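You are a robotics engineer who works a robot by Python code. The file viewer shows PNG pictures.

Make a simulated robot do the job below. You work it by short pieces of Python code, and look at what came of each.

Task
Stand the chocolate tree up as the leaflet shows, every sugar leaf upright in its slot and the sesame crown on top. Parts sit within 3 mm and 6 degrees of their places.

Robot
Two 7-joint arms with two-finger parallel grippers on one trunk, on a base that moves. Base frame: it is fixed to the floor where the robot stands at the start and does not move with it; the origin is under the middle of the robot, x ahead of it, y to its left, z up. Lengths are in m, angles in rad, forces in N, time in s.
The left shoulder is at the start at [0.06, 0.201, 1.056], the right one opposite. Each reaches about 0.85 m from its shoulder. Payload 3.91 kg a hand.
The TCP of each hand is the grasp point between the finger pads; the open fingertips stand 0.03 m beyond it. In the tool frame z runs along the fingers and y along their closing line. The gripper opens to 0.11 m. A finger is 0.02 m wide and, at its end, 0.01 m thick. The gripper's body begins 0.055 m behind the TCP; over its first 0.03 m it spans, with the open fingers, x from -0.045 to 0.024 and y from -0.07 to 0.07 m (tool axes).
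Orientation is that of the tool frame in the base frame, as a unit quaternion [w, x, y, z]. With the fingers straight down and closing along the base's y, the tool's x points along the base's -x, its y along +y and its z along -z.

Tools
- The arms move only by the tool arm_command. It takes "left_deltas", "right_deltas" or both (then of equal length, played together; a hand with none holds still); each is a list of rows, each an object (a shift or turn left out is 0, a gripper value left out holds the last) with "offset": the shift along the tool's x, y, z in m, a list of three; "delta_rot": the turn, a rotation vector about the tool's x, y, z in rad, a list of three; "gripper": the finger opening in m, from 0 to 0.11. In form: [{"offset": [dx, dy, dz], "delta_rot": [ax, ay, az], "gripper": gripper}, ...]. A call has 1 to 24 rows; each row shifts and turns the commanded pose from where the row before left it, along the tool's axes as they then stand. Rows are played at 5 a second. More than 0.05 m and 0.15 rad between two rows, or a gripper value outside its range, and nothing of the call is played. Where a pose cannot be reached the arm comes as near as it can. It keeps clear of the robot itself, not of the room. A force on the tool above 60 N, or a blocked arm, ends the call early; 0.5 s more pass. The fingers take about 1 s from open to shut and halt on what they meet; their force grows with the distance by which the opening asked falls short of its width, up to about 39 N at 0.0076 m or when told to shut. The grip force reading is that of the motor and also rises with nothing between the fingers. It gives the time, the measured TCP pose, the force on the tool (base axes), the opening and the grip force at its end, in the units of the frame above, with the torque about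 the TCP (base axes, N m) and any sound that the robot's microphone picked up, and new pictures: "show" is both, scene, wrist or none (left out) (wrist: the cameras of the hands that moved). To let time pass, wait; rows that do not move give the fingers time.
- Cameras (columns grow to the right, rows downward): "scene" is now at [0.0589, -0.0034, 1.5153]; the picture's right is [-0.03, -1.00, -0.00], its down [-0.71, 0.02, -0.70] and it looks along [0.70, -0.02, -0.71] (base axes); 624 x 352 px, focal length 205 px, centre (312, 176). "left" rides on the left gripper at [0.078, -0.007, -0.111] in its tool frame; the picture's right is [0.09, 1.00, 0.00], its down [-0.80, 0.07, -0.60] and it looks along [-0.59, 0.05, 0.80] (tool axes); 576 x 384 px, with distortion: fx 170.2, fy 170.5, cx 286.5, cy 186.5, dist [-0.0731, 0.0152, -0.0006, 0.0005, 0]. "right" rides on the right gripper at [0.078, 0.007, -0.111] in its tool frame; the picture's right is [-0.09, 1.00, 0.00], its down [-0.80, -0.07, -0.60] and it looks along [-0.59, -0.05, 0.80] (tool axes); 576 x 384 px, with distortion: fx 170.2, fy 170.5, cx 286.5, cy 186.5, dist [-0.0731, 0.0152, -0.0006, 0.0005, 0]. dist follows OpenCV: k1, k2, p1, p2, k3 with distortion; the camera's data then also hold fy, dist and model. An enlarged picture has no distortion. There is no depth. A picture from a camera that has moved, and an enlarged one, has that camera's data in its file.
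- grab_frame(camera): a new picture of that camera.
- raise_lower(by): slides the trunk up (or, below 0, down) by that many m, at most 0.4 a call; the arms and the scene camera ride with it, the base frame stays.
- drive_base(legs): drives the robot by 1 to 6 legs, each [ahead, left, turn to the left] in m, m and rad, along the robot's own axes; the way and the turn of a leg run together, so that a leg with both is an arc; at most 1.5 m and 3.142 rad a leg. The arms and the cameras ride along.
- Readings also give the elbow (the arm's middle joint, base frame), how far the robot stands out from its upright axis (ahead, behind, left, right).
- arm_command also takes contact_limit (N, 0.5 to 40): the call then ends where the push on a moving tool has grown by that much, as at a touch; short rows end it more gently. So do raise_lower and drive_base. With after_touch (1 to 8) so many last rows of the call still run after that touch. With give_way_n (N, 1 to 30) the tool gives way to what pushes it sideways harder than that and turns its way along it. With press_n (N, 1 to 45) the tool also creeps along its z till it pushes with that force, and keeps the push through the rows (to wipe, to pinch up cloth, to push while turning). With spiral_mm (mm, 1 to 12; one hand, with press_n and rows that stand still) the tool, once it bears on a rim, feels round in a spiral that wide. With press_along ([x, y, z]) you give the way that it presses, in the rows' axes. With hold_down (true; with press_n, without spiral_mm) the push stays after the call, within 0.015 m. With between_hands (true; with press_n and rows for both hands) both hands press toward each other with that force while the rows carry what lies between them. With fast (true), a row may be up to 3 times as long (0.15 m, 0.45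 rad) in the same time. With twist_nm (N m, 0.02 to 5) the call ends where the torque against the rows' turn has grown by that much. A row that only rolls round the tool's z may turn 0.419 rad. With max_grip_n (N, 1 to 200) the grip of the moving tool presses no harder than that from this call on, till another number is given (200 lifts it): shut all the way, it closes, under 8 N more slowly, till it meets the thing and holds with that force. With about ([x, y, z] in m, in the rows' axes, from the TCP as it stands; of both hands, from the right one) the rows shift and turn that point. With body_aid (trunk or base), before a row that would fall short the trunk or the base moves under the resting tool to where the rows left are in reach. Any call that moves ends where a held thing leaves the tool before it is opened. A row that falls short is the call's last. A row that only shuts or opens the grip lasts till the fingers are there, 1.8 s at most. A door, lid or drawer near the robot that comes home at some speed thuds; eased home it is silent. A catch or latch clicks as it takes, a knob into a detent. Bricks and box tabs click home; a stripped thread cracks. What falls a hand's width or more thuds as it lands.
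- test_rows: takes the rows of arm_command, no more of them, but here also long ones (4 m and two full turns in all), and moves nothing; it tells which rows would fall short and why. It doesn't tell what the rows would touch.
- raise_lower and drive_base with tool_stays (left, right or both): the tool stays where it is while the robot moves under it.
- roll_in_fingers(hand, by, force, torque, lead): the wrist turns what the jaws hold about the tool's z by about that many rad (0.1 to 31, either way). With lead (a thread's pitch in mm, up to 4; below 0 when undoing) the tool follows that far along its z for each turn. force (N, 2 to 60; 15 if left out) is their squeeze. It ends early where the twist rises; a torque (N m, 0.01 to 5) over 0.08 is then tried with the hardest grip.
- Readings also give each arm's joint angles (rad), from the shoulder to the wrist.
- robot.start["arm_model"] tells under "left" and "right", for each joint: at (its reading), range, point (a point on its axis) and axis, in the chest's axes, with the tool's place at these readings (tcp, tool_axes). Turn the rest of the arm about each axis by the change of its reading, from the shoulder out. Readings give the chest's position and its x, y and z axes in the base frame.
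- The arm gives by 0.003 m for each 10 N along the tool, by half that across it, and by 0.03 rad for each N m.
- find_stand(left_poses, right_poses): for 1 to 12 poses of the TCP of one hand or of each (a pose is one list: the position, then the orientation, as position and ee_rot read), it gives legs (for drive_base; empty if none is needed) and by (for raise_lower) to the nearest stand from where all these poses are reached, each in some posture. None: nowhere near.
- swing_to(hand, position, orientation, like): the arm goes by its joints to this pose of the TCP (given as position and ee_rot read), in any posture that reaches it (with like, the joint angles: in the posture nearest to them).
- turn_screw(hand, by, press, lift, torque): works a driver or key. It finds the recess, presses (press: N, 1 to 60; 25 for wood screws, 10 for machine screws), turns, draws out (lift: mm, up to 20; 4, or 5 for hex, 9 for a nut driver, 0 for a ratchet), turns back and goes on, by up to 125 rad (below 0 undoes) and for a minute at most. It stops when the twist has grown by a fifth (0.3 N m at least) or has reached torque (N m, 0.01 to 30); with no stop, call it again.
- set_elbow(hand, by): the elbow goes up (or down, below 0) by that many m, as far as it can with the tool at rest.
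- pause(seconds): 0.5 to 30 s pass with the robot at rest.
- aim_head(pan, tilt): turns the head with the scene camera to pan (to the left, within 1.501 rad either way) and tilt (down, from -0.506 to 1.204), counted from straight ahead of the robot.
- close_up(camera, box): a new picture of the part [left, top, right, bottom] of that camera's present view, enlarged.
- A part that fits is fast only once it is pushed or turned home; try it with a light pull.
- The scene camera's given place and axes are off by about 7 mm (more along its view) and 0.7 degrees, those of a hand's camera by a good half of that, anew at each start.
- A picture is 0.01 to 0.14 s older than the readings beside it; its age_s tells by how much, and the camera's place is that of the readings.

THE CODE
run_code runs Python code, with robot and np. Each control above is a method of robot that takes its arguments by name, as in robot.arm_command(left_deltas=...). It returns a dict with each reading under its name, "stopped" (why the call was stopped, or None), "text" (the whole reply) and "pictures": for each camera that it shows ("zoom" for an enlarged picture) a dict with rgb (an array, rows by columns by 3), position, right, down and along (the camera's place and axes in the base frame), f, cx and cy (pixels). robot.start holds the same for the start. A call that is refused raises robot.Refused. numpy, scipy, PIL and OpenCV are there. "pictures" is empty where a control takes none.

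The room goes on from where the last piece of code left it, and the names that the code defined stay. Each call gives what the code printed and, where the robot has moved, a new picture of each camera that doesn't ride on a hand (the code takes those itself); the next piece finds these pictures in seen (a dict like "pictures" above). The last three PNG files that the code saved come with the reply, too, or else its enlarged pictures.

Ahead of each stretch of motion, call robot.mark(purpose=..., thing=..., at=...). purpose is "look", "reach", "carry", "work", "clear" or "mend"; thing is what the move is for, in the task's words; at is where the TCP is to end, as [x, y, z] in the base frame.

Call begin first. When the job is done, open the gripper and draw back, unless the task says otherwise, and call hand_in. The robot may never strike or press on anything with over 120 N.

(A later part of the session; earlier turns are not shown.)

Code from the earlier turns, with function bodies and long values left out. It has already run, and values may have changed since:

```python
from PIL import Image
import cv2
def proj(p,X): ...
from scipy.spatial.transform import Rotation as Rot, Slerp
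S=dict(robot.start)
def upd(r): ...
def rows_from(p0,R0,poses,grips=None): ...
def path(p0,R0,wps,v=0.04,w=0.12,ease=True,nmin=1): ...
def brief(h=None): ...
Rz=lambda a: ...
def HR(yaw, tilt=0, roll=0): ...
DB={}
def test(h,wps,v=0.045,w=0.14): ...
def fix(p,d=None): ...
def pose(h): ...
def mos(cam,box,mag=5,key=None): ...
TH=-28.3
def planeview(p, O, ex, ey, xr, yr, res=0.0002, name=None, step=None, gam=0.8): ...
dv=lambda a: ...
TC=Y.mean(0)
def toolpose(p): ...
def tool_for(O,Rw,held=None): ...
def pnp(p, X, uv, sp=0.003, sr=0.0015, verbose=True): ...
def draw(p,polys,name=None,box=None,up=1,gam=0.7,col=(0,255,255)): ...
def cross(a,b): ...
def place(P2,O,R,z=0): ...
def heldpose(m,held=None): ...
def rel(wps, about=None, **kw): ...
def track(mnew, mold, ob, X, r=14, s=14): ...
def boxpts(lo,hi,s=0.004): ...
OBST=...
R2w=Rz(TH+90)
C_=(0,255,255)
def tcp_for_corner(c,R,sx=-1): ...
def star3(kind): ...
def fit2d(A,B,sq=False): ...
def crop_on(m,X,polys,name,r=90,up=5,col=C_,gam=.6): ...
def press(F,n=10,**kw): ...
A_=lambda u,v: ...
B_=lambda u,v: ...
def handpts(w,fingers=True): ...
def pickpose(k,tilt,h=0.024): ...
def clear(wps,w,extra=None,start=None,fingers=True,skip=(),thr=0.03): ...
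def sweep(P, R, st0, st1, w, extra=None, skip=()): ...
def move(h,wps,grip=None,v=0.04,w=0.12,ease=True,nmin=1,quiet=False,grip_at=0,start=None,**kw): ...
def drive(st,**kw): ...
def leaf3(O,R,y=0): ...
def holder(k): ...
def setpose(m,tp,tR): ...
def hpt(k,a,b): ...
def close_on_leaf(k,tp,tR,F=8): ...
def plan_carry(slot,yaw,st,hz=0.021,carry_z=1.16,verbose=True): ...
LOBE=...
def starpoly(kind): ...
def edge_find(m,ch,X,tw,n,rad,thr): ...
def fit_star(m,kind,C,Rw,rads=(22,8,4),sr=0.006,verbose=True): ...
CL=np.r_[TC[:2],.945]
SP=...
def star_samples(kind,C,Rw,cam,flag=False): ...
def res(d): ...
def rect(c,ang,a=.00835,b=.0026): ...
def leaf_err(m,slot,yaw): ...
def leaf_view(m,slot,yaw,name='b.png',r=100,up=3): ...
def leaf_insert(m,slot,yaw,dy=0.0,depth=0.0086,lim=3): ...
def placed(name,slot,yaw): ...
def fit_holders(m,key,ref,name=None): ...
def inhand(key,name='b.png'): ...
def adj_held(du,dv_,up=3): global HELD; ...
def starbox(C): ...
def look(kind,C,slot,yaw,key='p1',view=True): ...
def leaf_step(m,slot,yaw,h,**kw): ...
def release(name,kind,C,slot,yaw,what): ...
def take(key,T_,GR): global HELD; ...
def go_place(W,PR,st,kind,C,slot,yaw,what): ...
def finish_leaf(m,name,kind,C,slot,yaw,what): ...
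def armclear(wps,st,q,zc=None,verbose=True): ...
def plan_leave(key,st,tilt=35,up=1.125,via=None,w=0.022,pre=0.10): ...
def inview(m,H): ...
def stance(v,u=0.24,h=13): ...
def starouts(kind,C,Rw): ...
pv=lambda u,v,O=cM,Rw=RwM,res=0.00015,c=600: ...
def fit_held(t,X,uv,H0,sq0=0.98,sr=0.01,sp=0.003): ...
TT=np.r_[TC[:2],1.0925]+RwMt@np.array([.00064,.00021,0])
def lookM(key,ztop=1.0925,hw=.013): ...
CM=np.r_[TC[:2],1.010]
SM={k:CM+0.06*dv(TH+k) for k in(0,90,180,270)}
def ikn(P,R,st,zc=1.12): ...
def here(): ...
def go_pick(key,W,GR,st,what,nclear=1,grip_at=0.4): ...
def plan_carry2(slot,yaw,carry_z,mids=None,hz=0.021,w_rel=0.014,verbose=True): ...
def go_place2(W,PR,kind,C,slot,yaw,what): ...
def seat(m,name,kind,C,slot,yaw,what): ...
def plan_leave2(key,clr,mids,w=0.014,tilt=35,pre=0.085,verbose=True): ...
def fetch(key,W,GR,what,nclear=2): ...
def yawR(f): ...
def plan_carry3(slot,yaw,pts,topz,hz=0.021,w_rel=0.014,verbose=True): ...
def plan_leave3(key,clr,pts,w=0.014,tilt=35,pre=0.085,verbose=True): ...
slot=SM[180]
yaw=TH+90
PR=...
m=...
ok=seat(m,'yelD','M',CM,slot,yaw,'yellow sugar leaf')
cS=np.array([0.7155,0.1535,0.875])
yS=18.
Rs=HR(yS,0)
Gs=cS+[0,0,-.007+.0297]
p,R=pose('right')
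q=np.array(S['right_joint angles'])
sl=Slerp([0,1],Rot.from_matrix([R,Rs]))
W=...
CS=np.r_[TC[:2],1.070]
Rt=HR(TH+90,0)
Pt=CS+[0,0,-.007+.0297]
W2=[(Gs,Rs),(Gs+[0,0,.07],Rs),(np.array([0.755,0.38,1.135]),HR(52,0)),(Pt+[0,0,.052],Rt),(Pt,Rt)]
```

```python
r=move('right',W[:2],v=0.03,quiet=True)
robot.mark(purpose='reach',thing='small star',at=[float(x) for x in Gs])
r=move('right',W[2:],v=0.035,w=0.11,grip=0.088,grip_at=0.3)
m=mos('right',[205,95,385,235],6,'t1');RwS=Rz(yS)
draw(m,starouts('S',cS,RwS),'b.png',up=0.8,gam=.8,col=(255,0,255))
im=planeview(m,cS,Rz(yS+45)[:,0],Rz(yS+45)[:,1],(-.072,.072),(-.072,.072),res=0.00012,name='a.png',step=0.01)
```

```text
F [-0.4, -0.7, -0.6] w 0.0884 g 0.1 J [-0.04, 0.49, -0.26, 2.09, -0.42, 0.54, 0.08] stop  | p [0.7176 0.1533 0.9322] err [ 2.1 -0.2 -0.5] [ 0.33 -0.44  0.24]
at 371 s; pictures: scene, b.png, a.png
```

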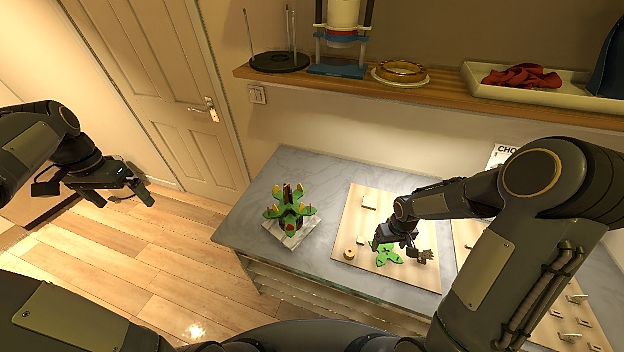

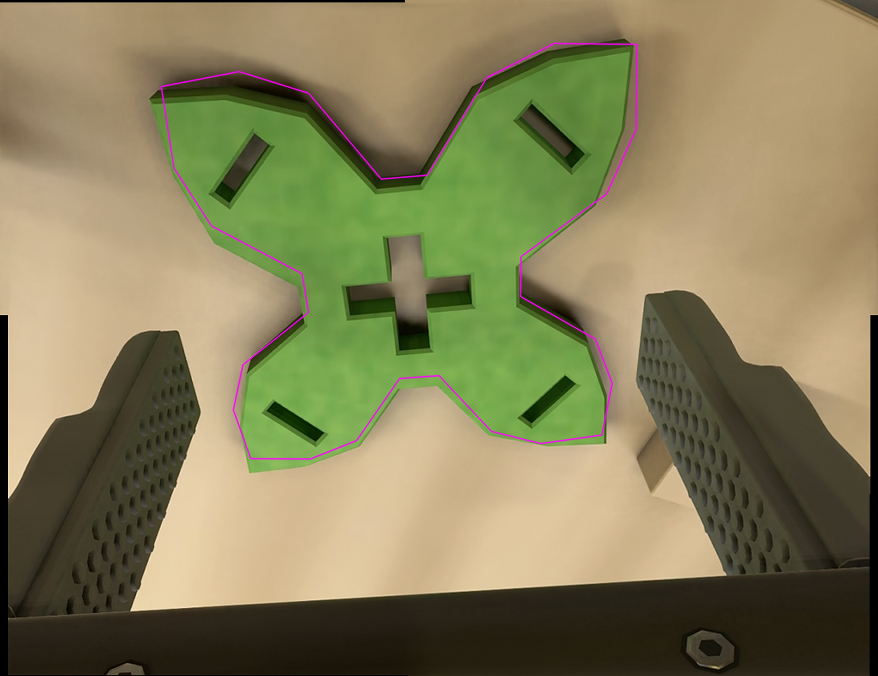

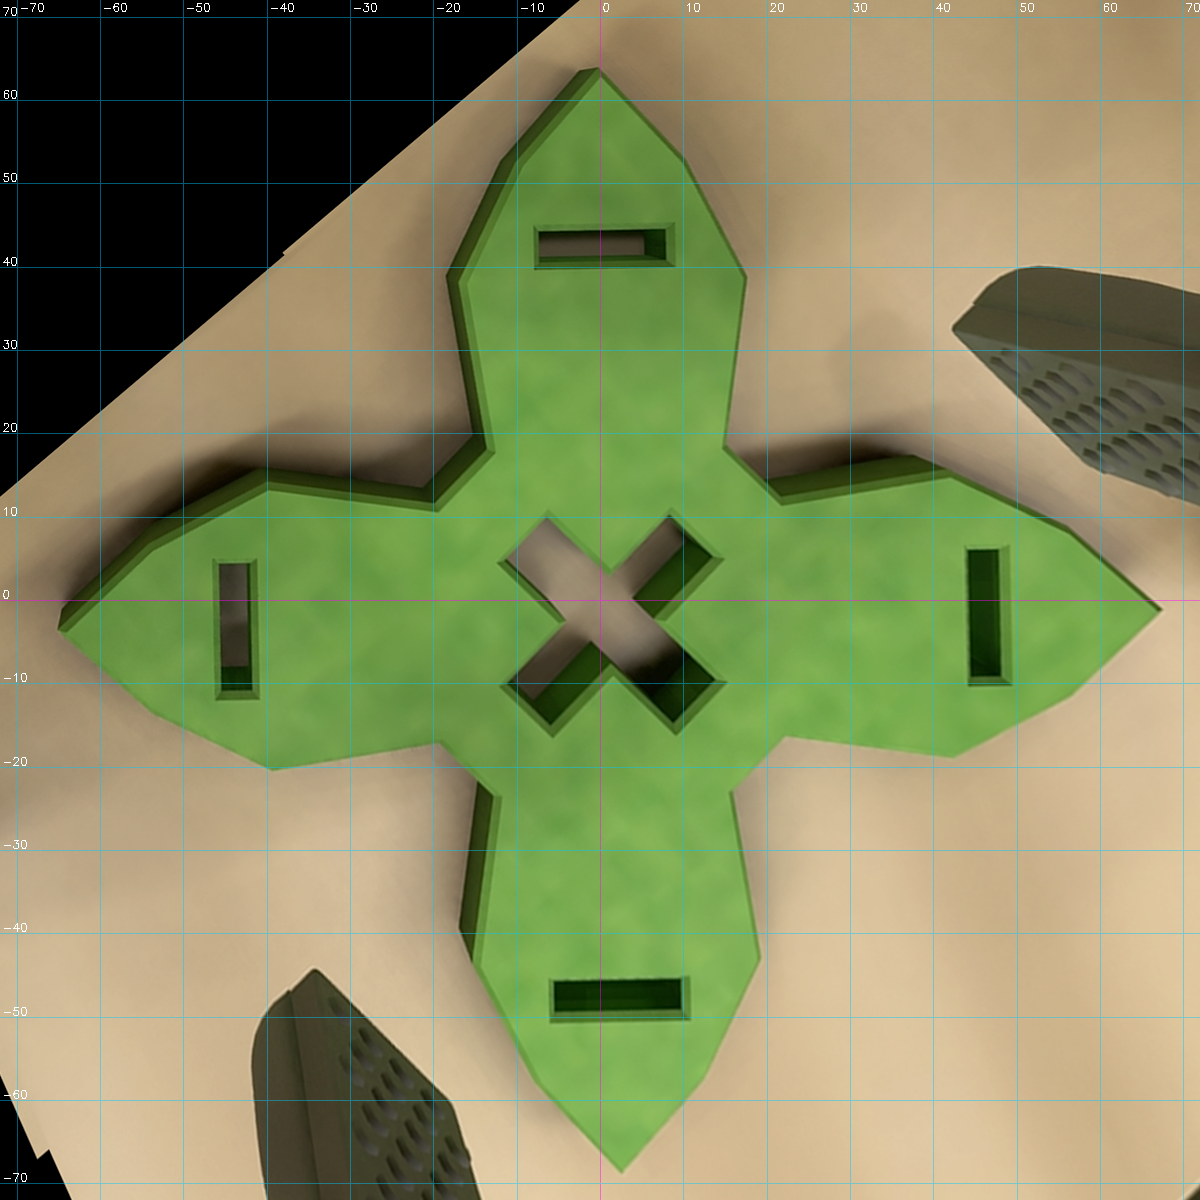

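```python
Rv=Rz(yS+45);pv=lambda u,v:cS+Rv@np.array([(u-600)*0.00012,(600-v)*0.00012,0])
f=fit2d(np.array([(0,.044),(.044,0),(0,-.044),(-.044,0)]),[pv(604,246),pv(988,616),pv(620,1000),pv(236,630)])
c0=np.r_[f[:2],cS[2]];R1_=Rz(f[2])
for uv in [(1161,609),(1073,694),(953,758),(785,737),(731,791),(761,958),(703,1082),(622,1172),(540,1084),(441,742),(272,770),(152,712),(60,630),(747,276),(686,161),(724,447),(600,70)]:
    print((R1_.T@(pv(*uv)-c0)/f[3]*1e3).round(1)[:2],end='; ')
cS1=m['position']+(c0-m['position'])/f[3];yS1=f[2]-45;print('\n',cS1,yS1)
LOBE['S']=[(0.0201,0.0137),(0.040,0.0168),(0.0538,0.0099),(0.0646,0)];SP['S'].update(grow=0.0001)
RwS=Rz(yS1);U=fit_star(m,'S',cS1,RwS)
draw(m,starouts('S',cS1,RwS),'b.png',up=0.8,gam=.8,col=(255,0,255))
T_=toolpose(m);Rs=HR(yS1,0);Gs=cS1+[0,0,-.0068+.0297];print((Gs-T_[0])*1e3)
```

```text
fit c [0.7186 0.1535] ang 64.14 scale [1.027 1.   ] res [ 0.08  0.03 -0.03  0.08 -0.08 -0.03  0.03 -0.08]
[64.2  0.4]; [53.7 -9.4]; [ 39.5 -16.6]; [ 19.9 -13.7]; [ 13.5 -19.9]; [ 16.6 -39.5]; [  9.6 -53.8]; [ -0.1 -64.2]; [ -9.5 -53.7]; [-20.3 -13.5]; [-40.1 -16.4]; [-53.9  -9.3]; [-64.5   0.5]; [16.6 40.2]; [ 9.7 53.8]; [13.5 20.3]; [-0.1 64.6]; 
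 [0.71657668 0.15295221 0.87933943] 19.141200602255594
star fit n 195 med|e| 0.23 mean -0.11 d mm [ 0.66 -0.32  0.11] [0.09 0.16 0.06]
[ -1.36726452  -0.27978417 -29.88785036]
at 371 s; pictures: b.png
```

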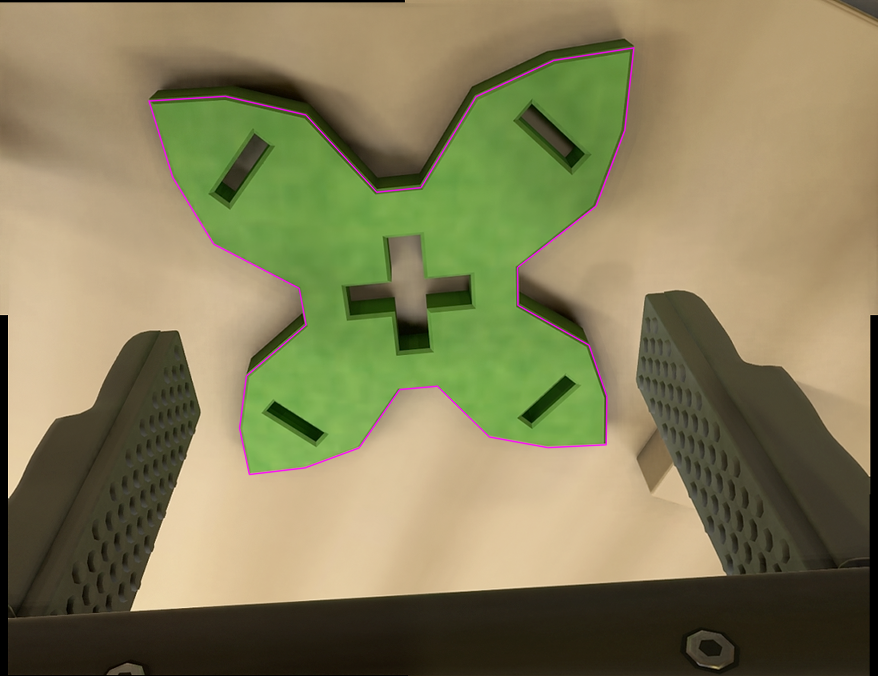

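```python
r=move('right',[(Gs+[0,0,.015],Rs),(Gs,Rs)],start=T_,v=0.009,contact_limit=4,grip=0.08)
m=mos('right',[195,75,385,225],6,'t2');U=fit_star(m,'S',cS1,RwS);tp,tR=toolpose(m)
print('tool vs plan',(RwS.T@(tp-Gs)*1e3).round(2),np.degrees(RwS.T@Rot.from_matrix(tR@Rs.T).as_rotvec()).round(2))
draw(m,starouts('S',cS1,RwS),'a.png',up=0.9,gam=.8,col=(255,0,255))
```

```text
F [-0.2, 0.0, -0.4] w 0.0796 g 0.2 J [-0.03, 0.58, -0.28, 2.08, -0.45, 0.47, 0.09] stop  | p [0.7161 0.1532 0.9017] err [-0.5  0.3 -0.5] [-0.44  0.24  0.1 ]
star fit n 185 med|e| 0.23 mean -0.09 d mm [ 1.61 -0.19  1.16] [ 0.09  0.05 -0.09]
tool vs plan [ 1.04 -0.19  0.63] [-0.24  0.39  0.01]
at 372 s; pictures: scene, a.png
```

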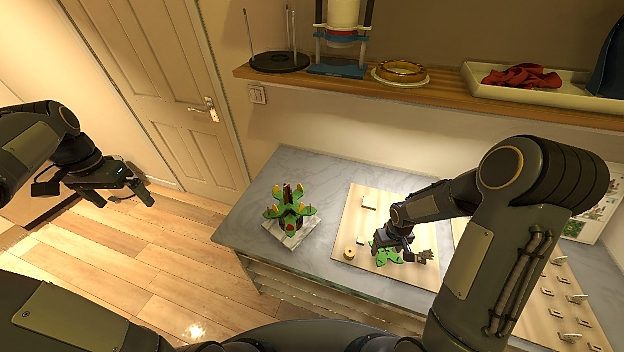

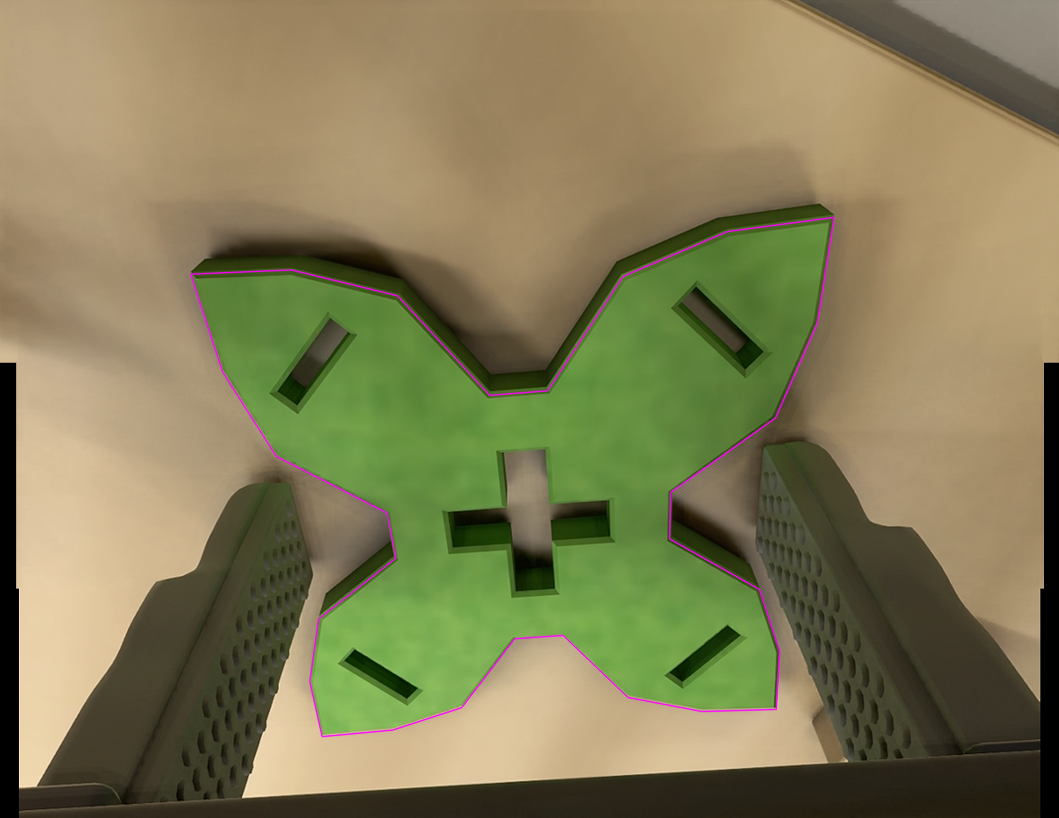

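```python
d=RwS@np.array([-0.0009,0.0002,-0.0005])
r=upd(robot.arm_command(right_deltas=[{'offset':[float(x) for x in tR.T@d],'gripper':0.072}],max_grip_n=10))
r=upd(robot.arm_command(right_deltas=[{'gripper':0.0}],max_grip_n=10));print('w',S['right_grip_width'],'g',S['right_grasp_force'],'F',S['right_ft_force'])
if 0.054<S['right_grip_width']<0.068:
    robot.mark(purpose='carry',thing='small star',at=[float(x) for x in Pt])
    r=rel([[0,0,0.03]],v=0.012)
    m=mos('right',[195,85,385,225],6,'t3');U=fit_star(m,'S',cS1+[0,0,.03],RwS,sr=0.03);tp,tR=toolpose(m)
    print('tool vs plan',(RwS.T@(tp-Gs)*1e3).round(2),np.degrees(RwS.T@Rot.from_matrix(tR@Rs.T).as_rotvec()).round(2))
    HELD=(tR.T@(cS1+[0,0,.03]-tp),tR.T@RwS);print(HELD)
    draw(m,starouts('S',cS1+[0,0,.03],RwS),'a.png',up=1,gam=.8,col=(255,0,255))
```

```text
w 0.063 g 10.0 F [-0.1, -0.3, -0.7]
F [0.4, 0.6, -1.0] w 0.063 g 10.6 J [-0.04, 0.5, -0.27, 2.09, -0.43, 0.55, 0.07] stop  | p [0.7166 0.154  0.9313] err [0.6 0.3 1.1] [ 0.03 -0.07  0.04]
star fit n 177 med|e| 0.25 mean -0.11 d mm [-0.26 -0.68  0.9 ] [-0.08 -0.1  -0.08]
tool vs plan [ 0.08  0.09 30.02] [-0.21  0.12  0.01]
(array([ 3.72738550e-05, -8.23070847e-06,  2.29229931e-02]), array([[-9.99997925e-01, -2.04675644e-04,  2.02687605e-03],
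       [-2.12070589e-04,  9.99993320e-01, -3.64890209e-03],
       [-2.02611567e-03, -3.64932436e-03, -9.99991289e-01]]))
at 382 s; pictures: scene, a.png
```

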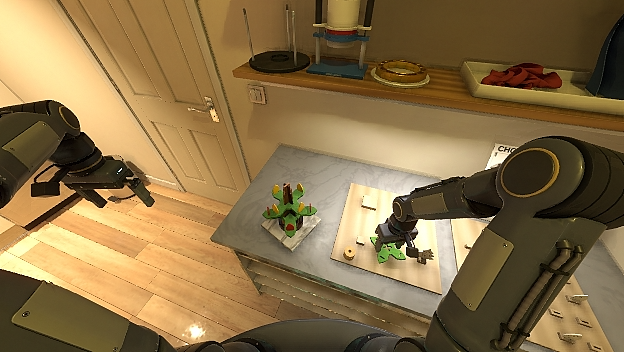

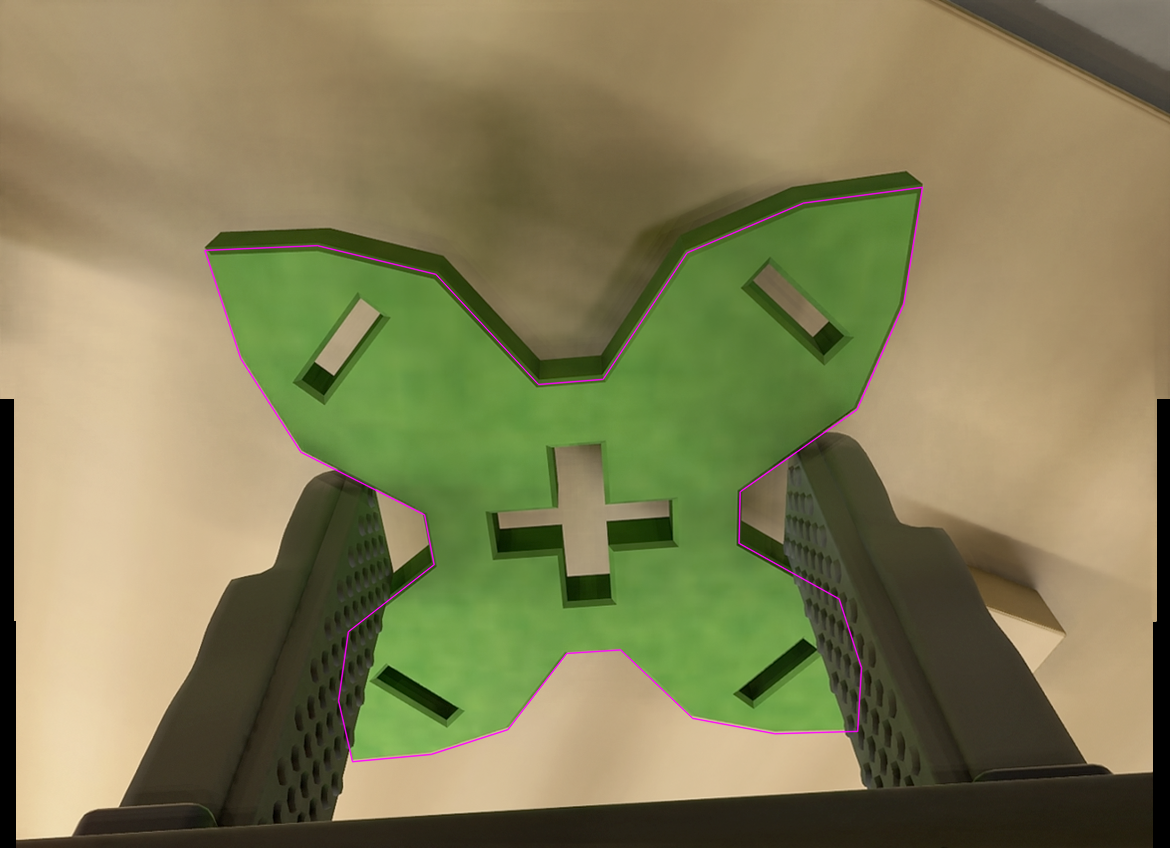

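```python
OBST.pop('starS0',None)
Pt,Rt=tool_for(np.r_[TT[:2],CS[2]],R2w);p,R=pose('right');sl=Slerp([0,1],Rot.from_matrix([R,Rt]))
ex=(star3('S')-[0,0,.01])@HELD[1].T+HELD[0]
W=[(p+[0.005,0.03,.05],sl(.1).as_matrix()),(np.array([0.755,0.37,1.135]),sl(.85).as_matrix()),(Pt+[0,0,.054],Rt),(Pt+[0,0,.040],Rt)]
o=clear(W,0.063,ex)
if all(v[0]>0.015 for k,v in o.items() if not k.startswith('plate')) and min(o['plate1'][1],o['plate2'][1])>=len(path(p,R,W,0.012,0.06,False))-1:
    r=move('right',W,v=0.03,w=0.1)
    def lookS(key,hw=.013,ztop=1.0925):
        m=mos('right',[190,85,385,225],6,key)
        O,Rw=heldpose(m);print('star rel trunk',(R2w.T@(O-np.r_[TT[:2],CS[2]])*1e3).round(2),np.degrees(Rot.from_matrix(R2w.T@Rw).as_rotvec()).round(2))
        draw(m,starouts('M',CM,R2w)+[place(cross(.02,.003),np.r_[TT[:2],1.0603],R2w)],'a.png',up=1,gam=.7,col=(255,0,255))
        crop_on(m,O,[place(cross(hw,.003),np.r_[TT[:2],ztop],R2w),place(cross(.0144,.0044),O,Rw)],'b.png',r=120,up=2.7,col=[C_,(255,0,255)]);return m,O,Rw
    m,O,Rw=lookS('t4')
```

```text
40 {'blk': (0.0189, 0, [-0.046, 0.046, 0.033]), 'table': (0.0322, 0), 'plate1': (0.008, 39, [0.01, -0.002, 0.033]), 'plate2': (0.0076, 39, [-0.002, 0.01, 0.033])}
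F [0.4, 0.1, -0.9] w 0.063 g 10.2 J [-0.59, 0.89, 0.1, 1.02, -0.36, 1.47, -0.11] stop  | p [0.7677 0.5107 1.1328] err [ 0.  -1.4 -0.1] [-0.22 -0.29 -0.42]
star rel trunk [-1.12 -0.76 40.03] [-0.36  0.05 -0.42]
at 390 s; pictures: scene, a.png, b.png
```

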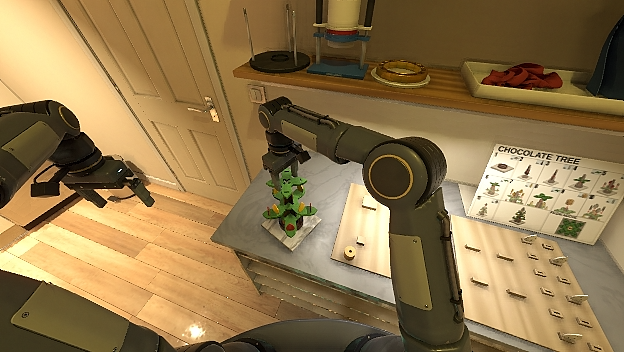

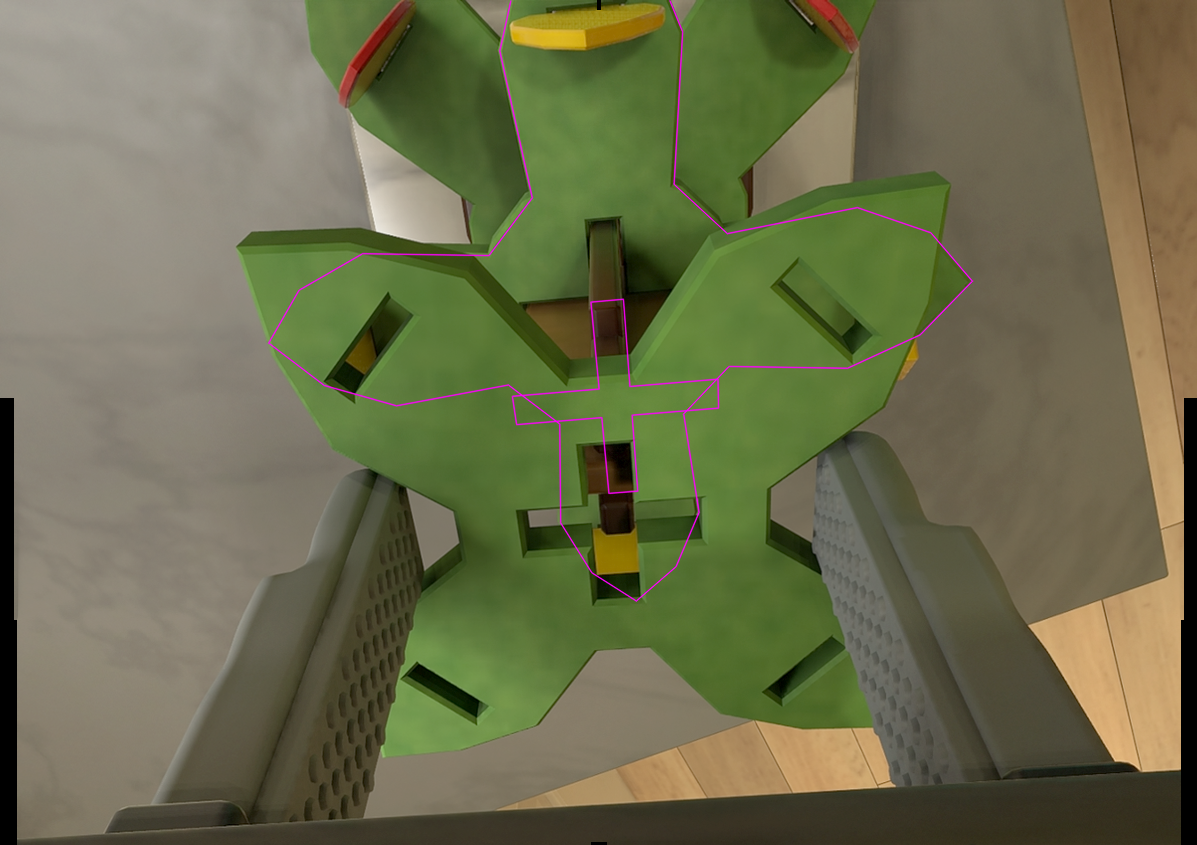

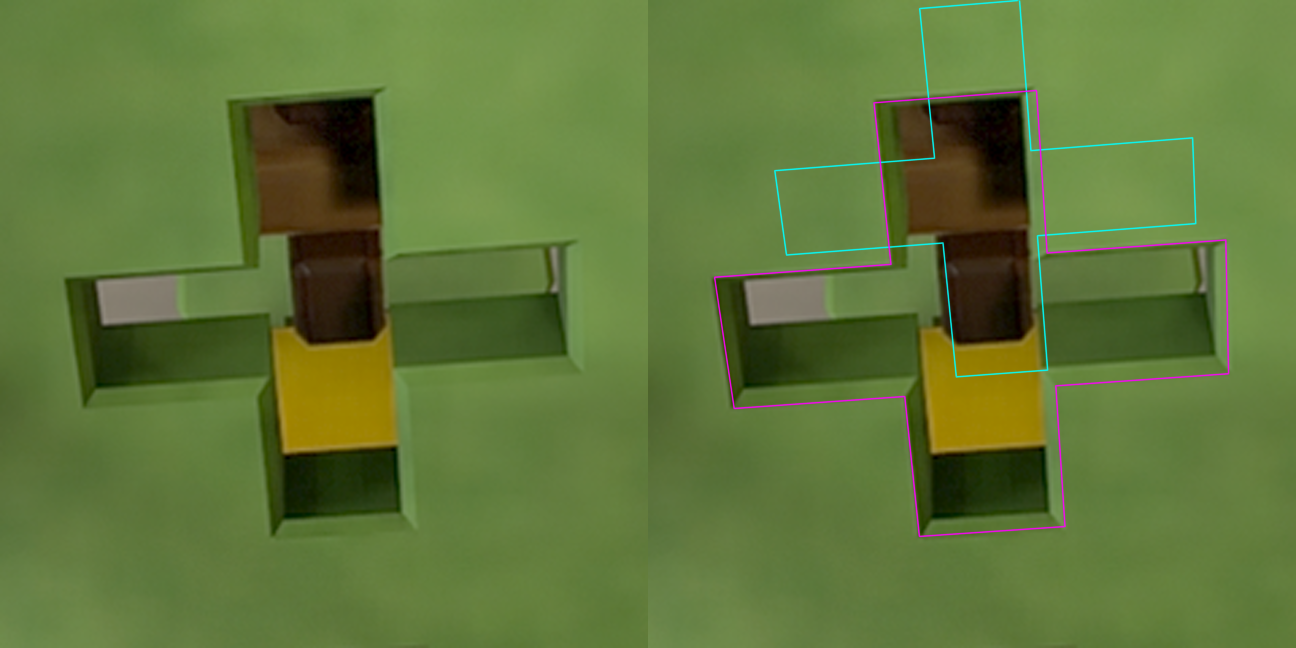

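```python
m=mos('right',[190,40,385,200],6,'t5');U=fit_star(m,'L',CL,R2w)
O,Rw=heldpose(m);print('star rel trunk',(R2w.T@(O-np.r_[TT[:2],CS[2]])*1e3).round(2),np.degrees(Rot.from_matrix(R2w.T@Rw).as_rotvec()).round(2))
im=draw(m,starouts('M',CM,R2w)+starouts('L',CL,R2w)+[place(cross(.02,.003),np.r_[TT[:2],1.0603],R2w),place(cross(.0214,.0044),CM,R2w)],None,up=1,gam=.7,col=(255,0,255))
for u in U: cv2.circle(im,(int(u[0]),int(u[1])),2,(0,255,255),-1)
Image.fromarray(im).save('a.png')
b=crop_on(m,O,[place(cross(.013,.003),np.r_[TT[:2],1.0925],R2w),place(cross(.0144,.0044),O,Rw)],'b.png',r=120,up=2.7,col=[C_,(255,0,255)])
```

```text
star fit n 90 med|e| 0.29 mean -0.02 d mm [22.54 15.18  0.06] [-2.79  4.3  -0.18]
star rel trunk [12.35 -7.87 34.26] [ 2.08  4.56 -0.58]
at 393 s; pictures: a.png, b.png
```

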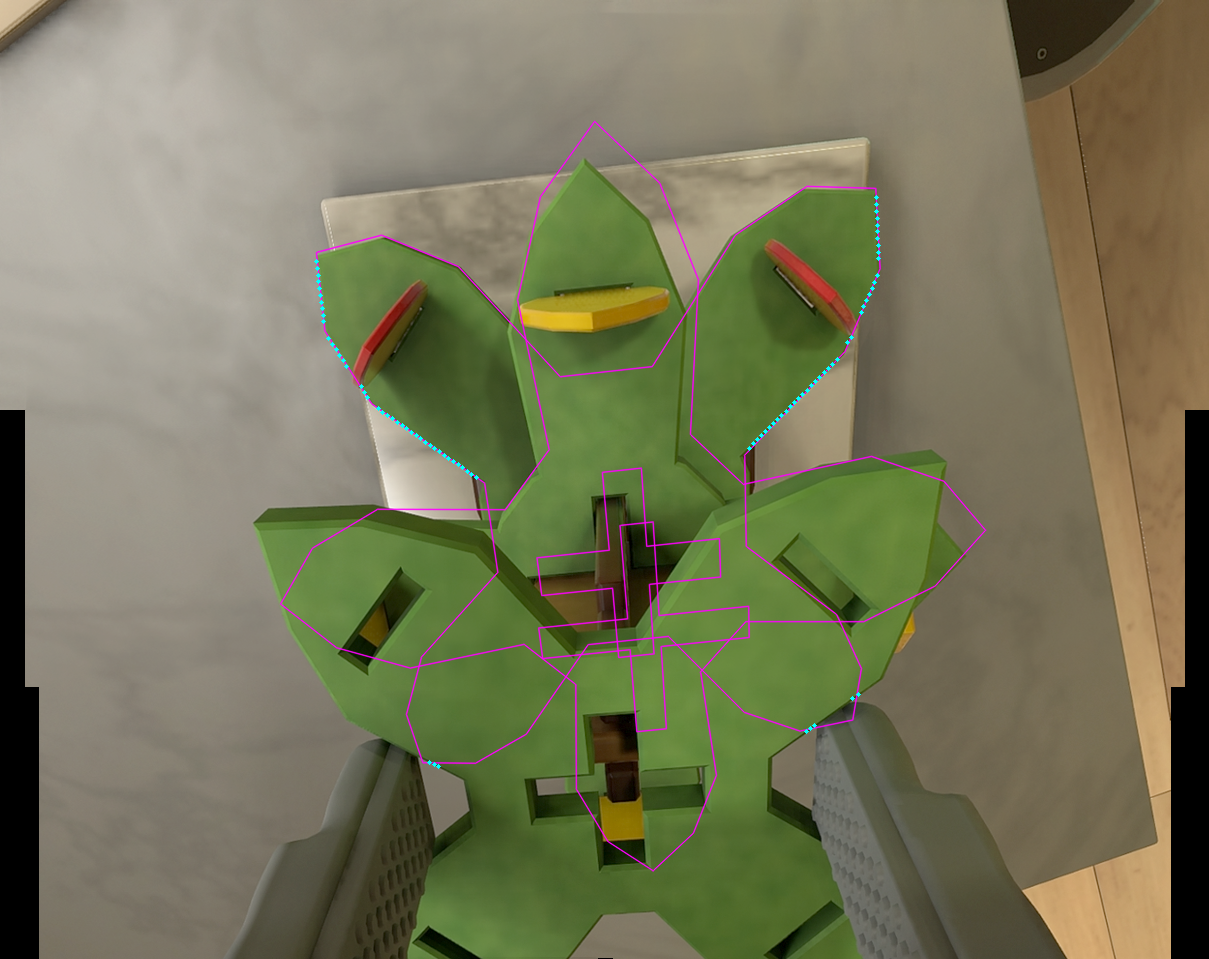

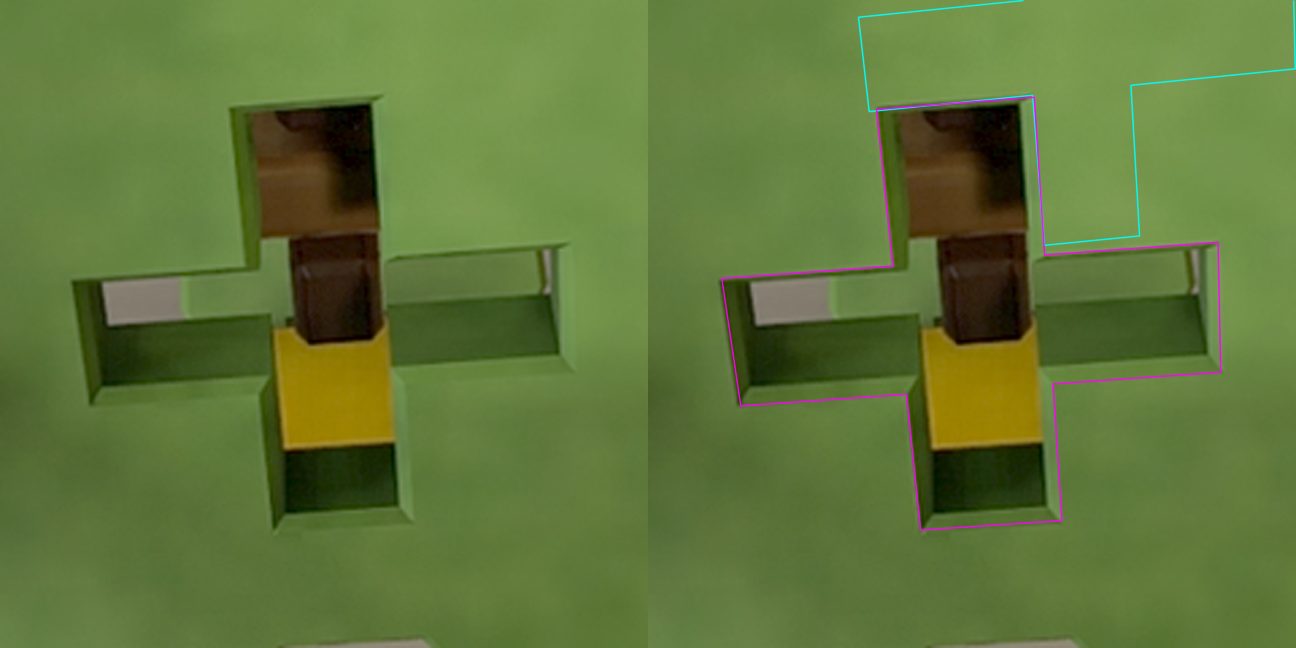

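```python
m=DB['t5'];fix(m)
Lp=lambda C,x,y,z=-.00065:C+R2w@np.array([x,y,z])
rl=.1017/np.sqrt(2)
X=[Lp(CL,-rl,-rl),Lp(CL,-rl,rl),Lp(CM,-.0837,0),Lp(CM,-.056,-.0189),Lp(CM,-.056,.0189),Lp(CM,0,.0837),Lp(CM,-.0214,-.0044,0),Lp(CM,-.0214,.0044,0)]
uv=[(317,254),(877,189),(584,158),(509,330),(685,316),(963,553),(592,495),(627,493)]
pnp(m,X,uv,sp=.003,sr=.001)
O,Rw=heldpose(m);print('star rel trunk',(R2w.T@(O-np.r_[TT[:2],CS[2]])*1e3).round(2),np.degrees(Rot.from_matrix(R2w.T@Rw).as_rotvec()).round(2))
draw(m,starouts('M',CM,R2w)+starouts('L',CL,R2w)+[place(cross(.02,.003),np.r_[TT[:2],1.0603],R2w),place(cross(.0214,.0044),CM,R2w)],'a.png',box=[250,100,1000,900],up=1.3,gam=.7,col=(255,0,255))
b=crop_on(m,O,[place(cross(.0110,.00235),np.r_[TT[:2],1.0925],R2w),place(cross(.0144,.0044),O,Rw)],'b.png',r=120,up=2.7,col=[C_,(255,0,255)],gam=.45)
```

```text
pnp mm [-0.09  0.08  1.16] deg [0.03 0.02 0.  ] res [ 2.1 -1.  -0.1  1.8 -1.7  0.6 -1.8  1.3  0.2 -3.4  1.8  0.2 -1.2  0.3
  1.7 -1.3]
star rel trunk [-1.07 -0.58 41.2 ] [-0.34  0.04 -0.41]
at 393 s; pictures: a.png, b.png
```

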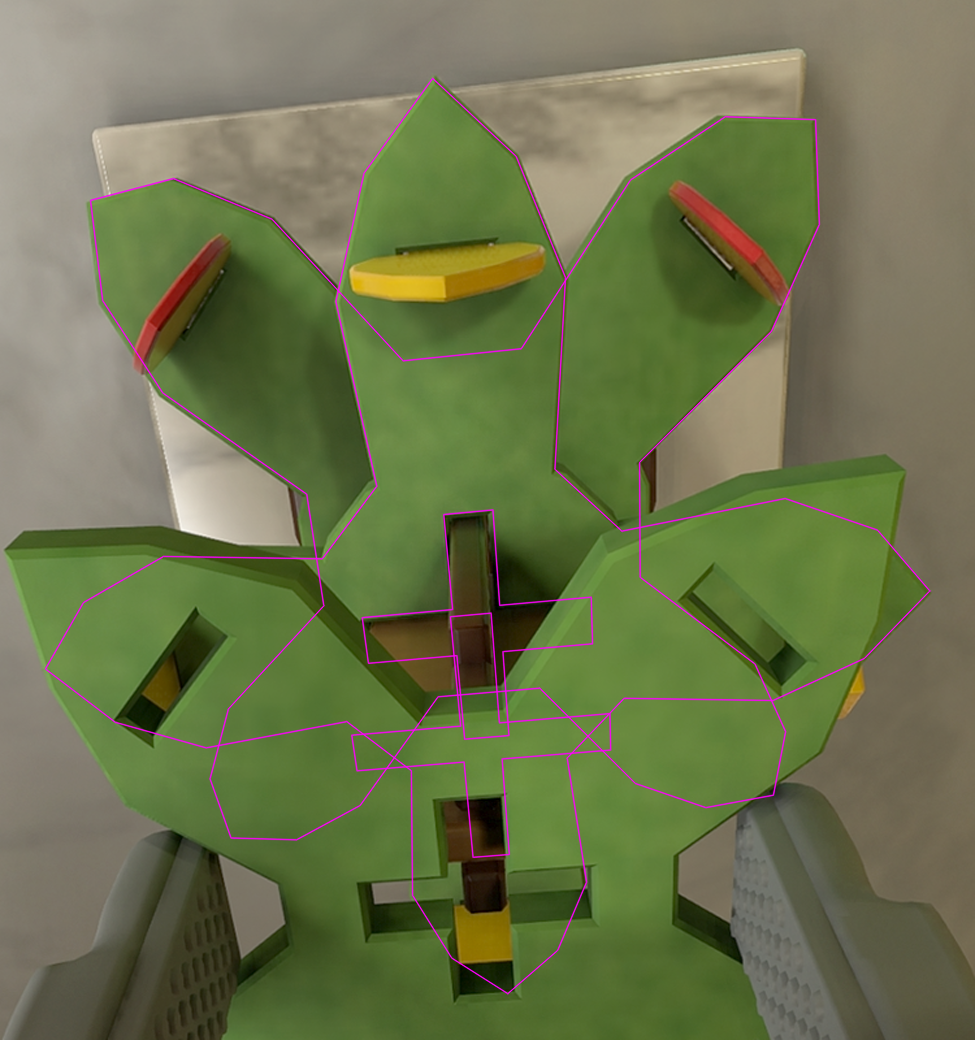

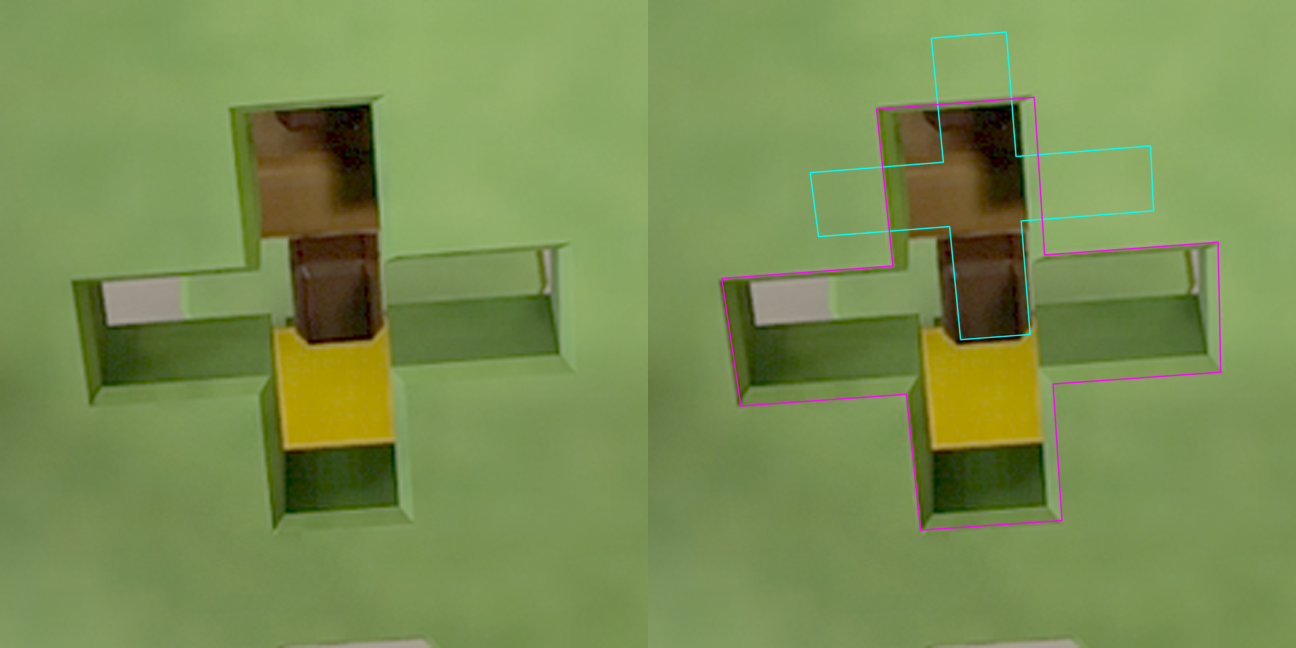

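```python
TT2=TT+R2w@np.array([.0003,-.00035,0]);REFT=(dict(DB['t5']),X,uv)
def fit_tree(m,ref=None,idx=None):
    r0,X_,uv_=ref or REFT;fix(m);ks=idx or range(len(X_))
    o=track(m,r0,{k:uv_[k] for k in ks},[X_[k] for k in ks],r=12,s=22)
    d=pnp(m,[X_[k] for k in o],[np.array(o[k])-(np.array(uv_[k])-proj(r0,X_[k])) for k in o],sp=.003,sr=.001);return list(o)
def lookS(key,hw=.011,ztop=1.0925):
    m=mos('right',[190,40,385,200],6,key);print(fit_tree(m))
    O,Rw=heldpose(m);print('star rel trunk',(R2w.T@(O-np.r_[TT2[:2],CS[2]])*1e3).round(2),np.degrees(Rot.from_matrix(R2w.T@Rw).as_rotvec()).round(2))
    crop_on(m,O,[place(cross(hw,.00235),np.r_[TT2[:2],ztop],R2w),place(cross(.0144,.0044),O,Rw)],'b.png',r=120,up=2.7,col=[C_,(255,0,255)],gam=.45);return m,O,Rw
r=rel([(np.r_[(TT2-O)[:2],-0.0072],np.radians([0,0,0.4]))],about=O,v=0.003,contact_limit=4)
m,O,Rw=lookS('t6')
```

```text
F [0.0, -0.2, 0.3] w 0.0627 g 10.1 J [-0.58, 0.9, 0.1, 1.03, -0.36, 1.45, -0.12] stop  | p [0.7672 0.511  1.1255] err [-0.9 -1.1 -0.2] [-0.08  0.18  0.17]
pnp mm [1.56 0.93 1.18] deg [ 0.01 -0.   -0.03] res [-0.6  0.3  1.2  0.8  0.2  0.1 -0.  -0.9  0.2  0.4 -0.4 -0.  -0.1 -0.2
 -0.2 -0.3]
[0, 1, 2, 3, 4, 5, 6, 7]
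star rel trunk [ 3.000e-02 -7.900e-01  3.379e+01] [-0.24  0.2   0.13]
at 398 s; pictures: scene, b.png
```

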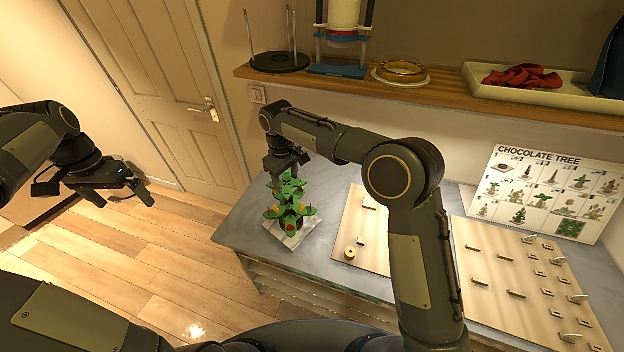

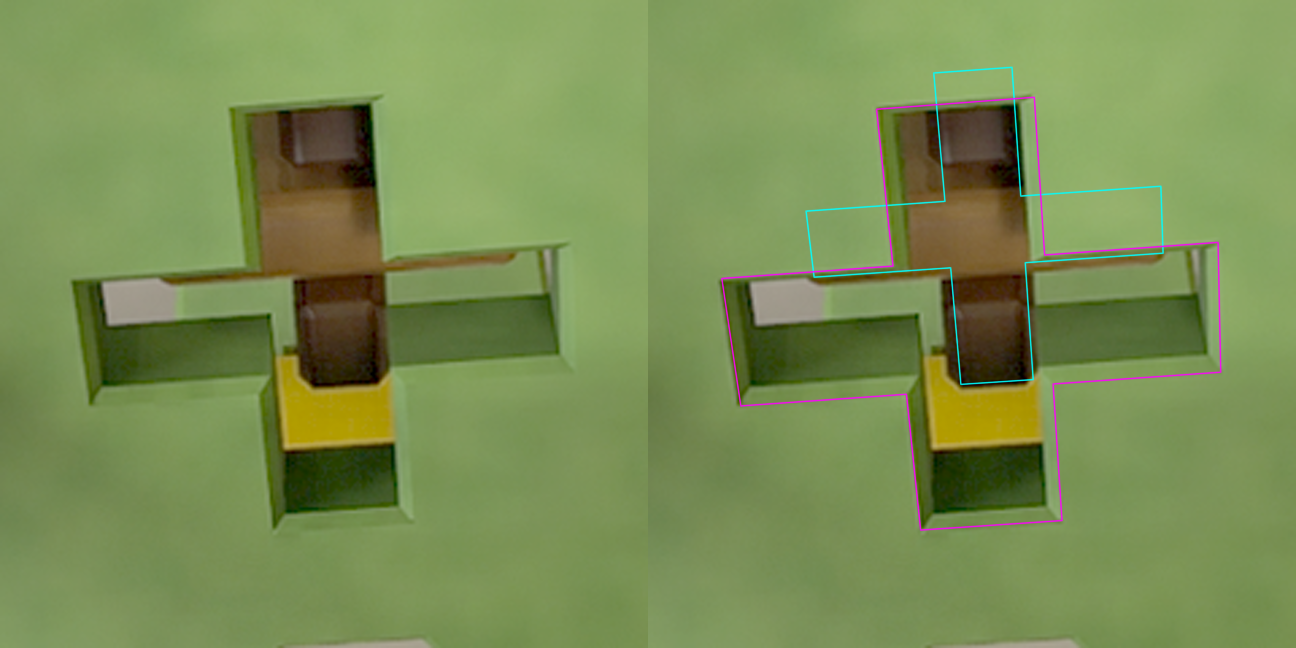

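```python
p,R=pose('right');c=R2w@np.array([0,0.0007,0])
zs=np.r_[-.0008,-.0017,-.0028,-.004,-.0055,-.008,-.0115,-.0155,-.0195,-.0235,-.027,-.0295,-.031,-.032,-.033,-.034,-.035,-.036,-.037]
pts=[p+c*min(1,(i+1)/2)+[0,0,z_] for i,z_ in enumerate(zs)]
rows=rows_from(p,R,[(a,R) for a in pts])
r=upd(robot.arm_command(right_deltas=rows,contact_limit=4));brief('right')
m=mos('right',[190,30,385,200],6,'t7');print(fit_tree(m,idx=[0,1,2,3,4]))
O,Rw=heldpose(m);print('star rel trunk',(R2w.T@(O-np.r_[TT2[:2],CS[2]])*1e3).round(2),np.degrees(Rot.from_matrix(R2w.T@Rw).as_rotvec()).round(2))
draw(m,starouts('M',CM,R2w)+starouts('S',O,Rw)+[place(cross(.011,.00235),np.r_[TT2[:2],1.0925],R2w)],'a.png',up=1,gam=.7,col=(255,0,255))
```

```text
right p [0.7674, 0.5116, 1.092] q [-0.001, -0.513, 0.858, -0.005] F [0.0, 0.4, -0.4] M [-0.01, 0.01, 0.02] w 0.0627 g 9.8 J [-0.567, 0.915, 0.089, 1.096, -0.368, 1.363, -0.106] el [0.5922, 0.2585, 1.3639]
t 404.2 stopped stopped in row 18 (right hand): the force on the tool changed by as much as was asked; the commanded pose now lies on the row's line, as far along as the tool got base [0.2845, 0.3321, 0.225] chest [0.285, 0.3306, 1.1201]
pnp mm [0.6  1.19 1.74] deg [ 0.02  0.01 -0.03] res [ 0.4 -0.5  0.3  1.4 -0.1 -0.4 -0.5  0.7  0.  -0.6]
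[0, 1, 2, 3, 4]
star rel trunk [ 0.05 -0.06  1.15] [-0.32  0.21  0.15]
at 406 s; pictures: scene, a.png
```

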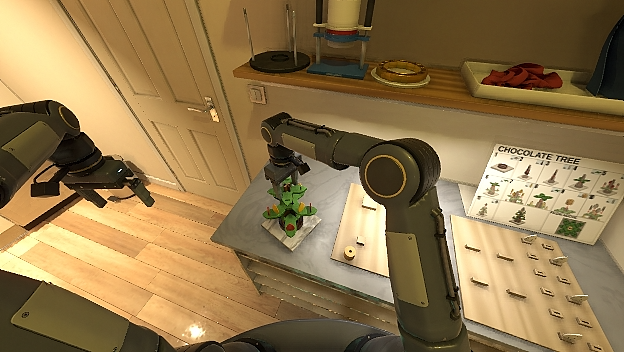

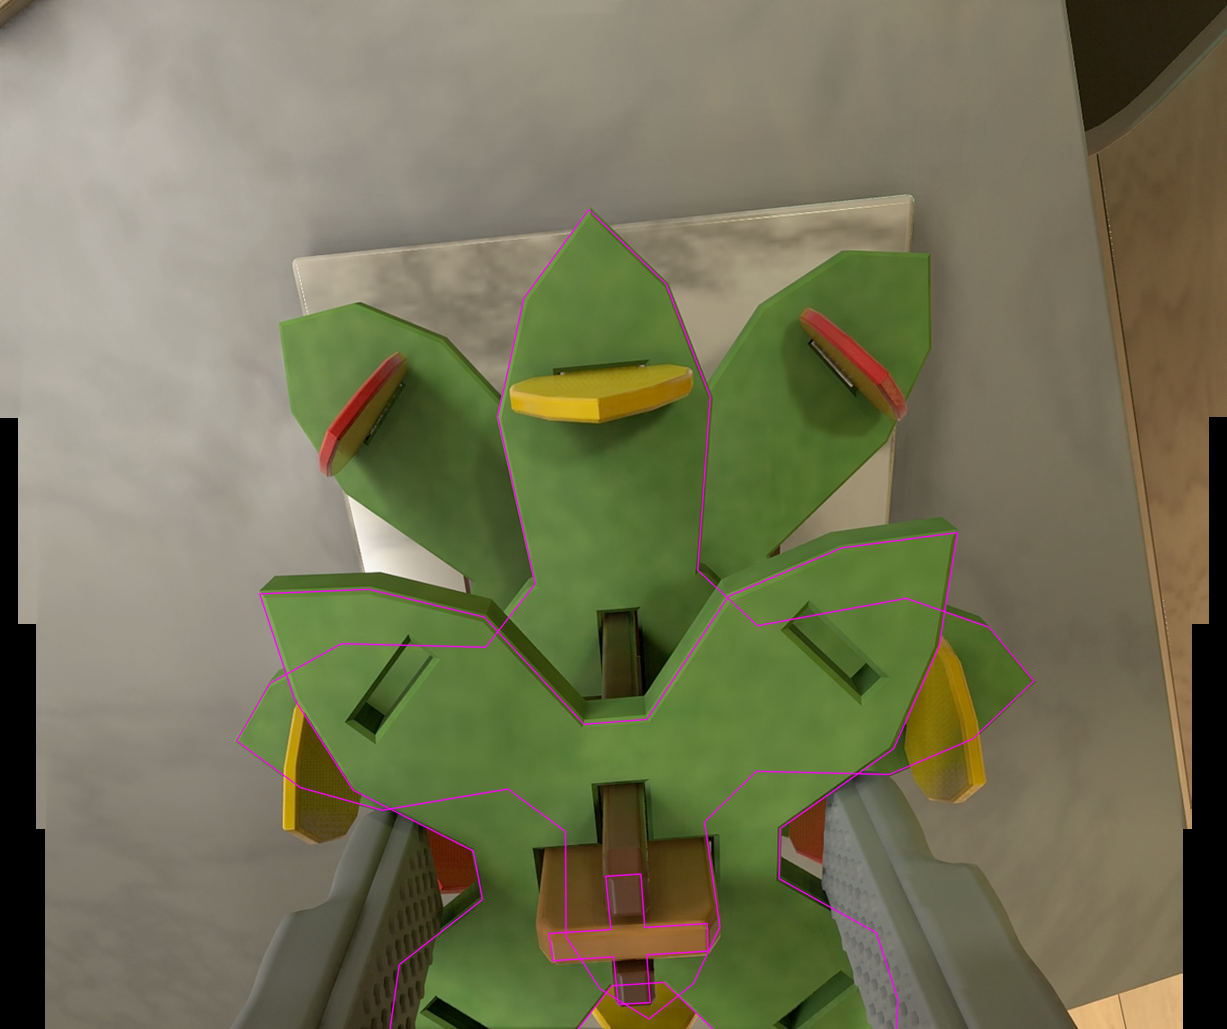

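```python
robot.mark(purpose='clear',thing='small star',at=[float(x) for x in pose('right')[0]+[0,0,.05]])
r=upd(robot.arm_command(right_deltas=[{'gripper':0.076}]));print(S['right_grip_width'],S['right_ft_force'])
m=mos('right',[190,45,385,225],6,'t8');print(fit_tree(m,idx=[0,1,2,3,4]))
CS=np.r_[TT2[:2],1.070];SS={k:CS+0.044*dv(TH+45+k) for k in(0,90,180,270)}
draw(m,starouts('M',CM,R2w)+starouts('S',CS,R2w)+[place(cross(.011,.00235),np.r_[TT2[:2],1.0925],R2w)]+[rect(SS[k],TH+45+k) for k in SS],'a.png',up=1,gam=.7,col=(255,0,255))
planeview(m,CS,Rz(TH+45)[:,0],Rz(TH+45)[:,1],(-.072,.072),(-.072,.072),res=0.00012,name='b.png',step=0.01)
```

```text
0.0759 [0.0, 0.7, -0.1]
pnp mm [0.57 1.26 1.87] deg [ 0.01  0.01 -0.04] res [ 0.4 -0.7  0.2  1.  -0.3 -0.2 -0.5 -0.4  0.3  0.5]
[0, 1, 2, 3, 4]
at 409 s; pictures: scene, a.png, b.png
```

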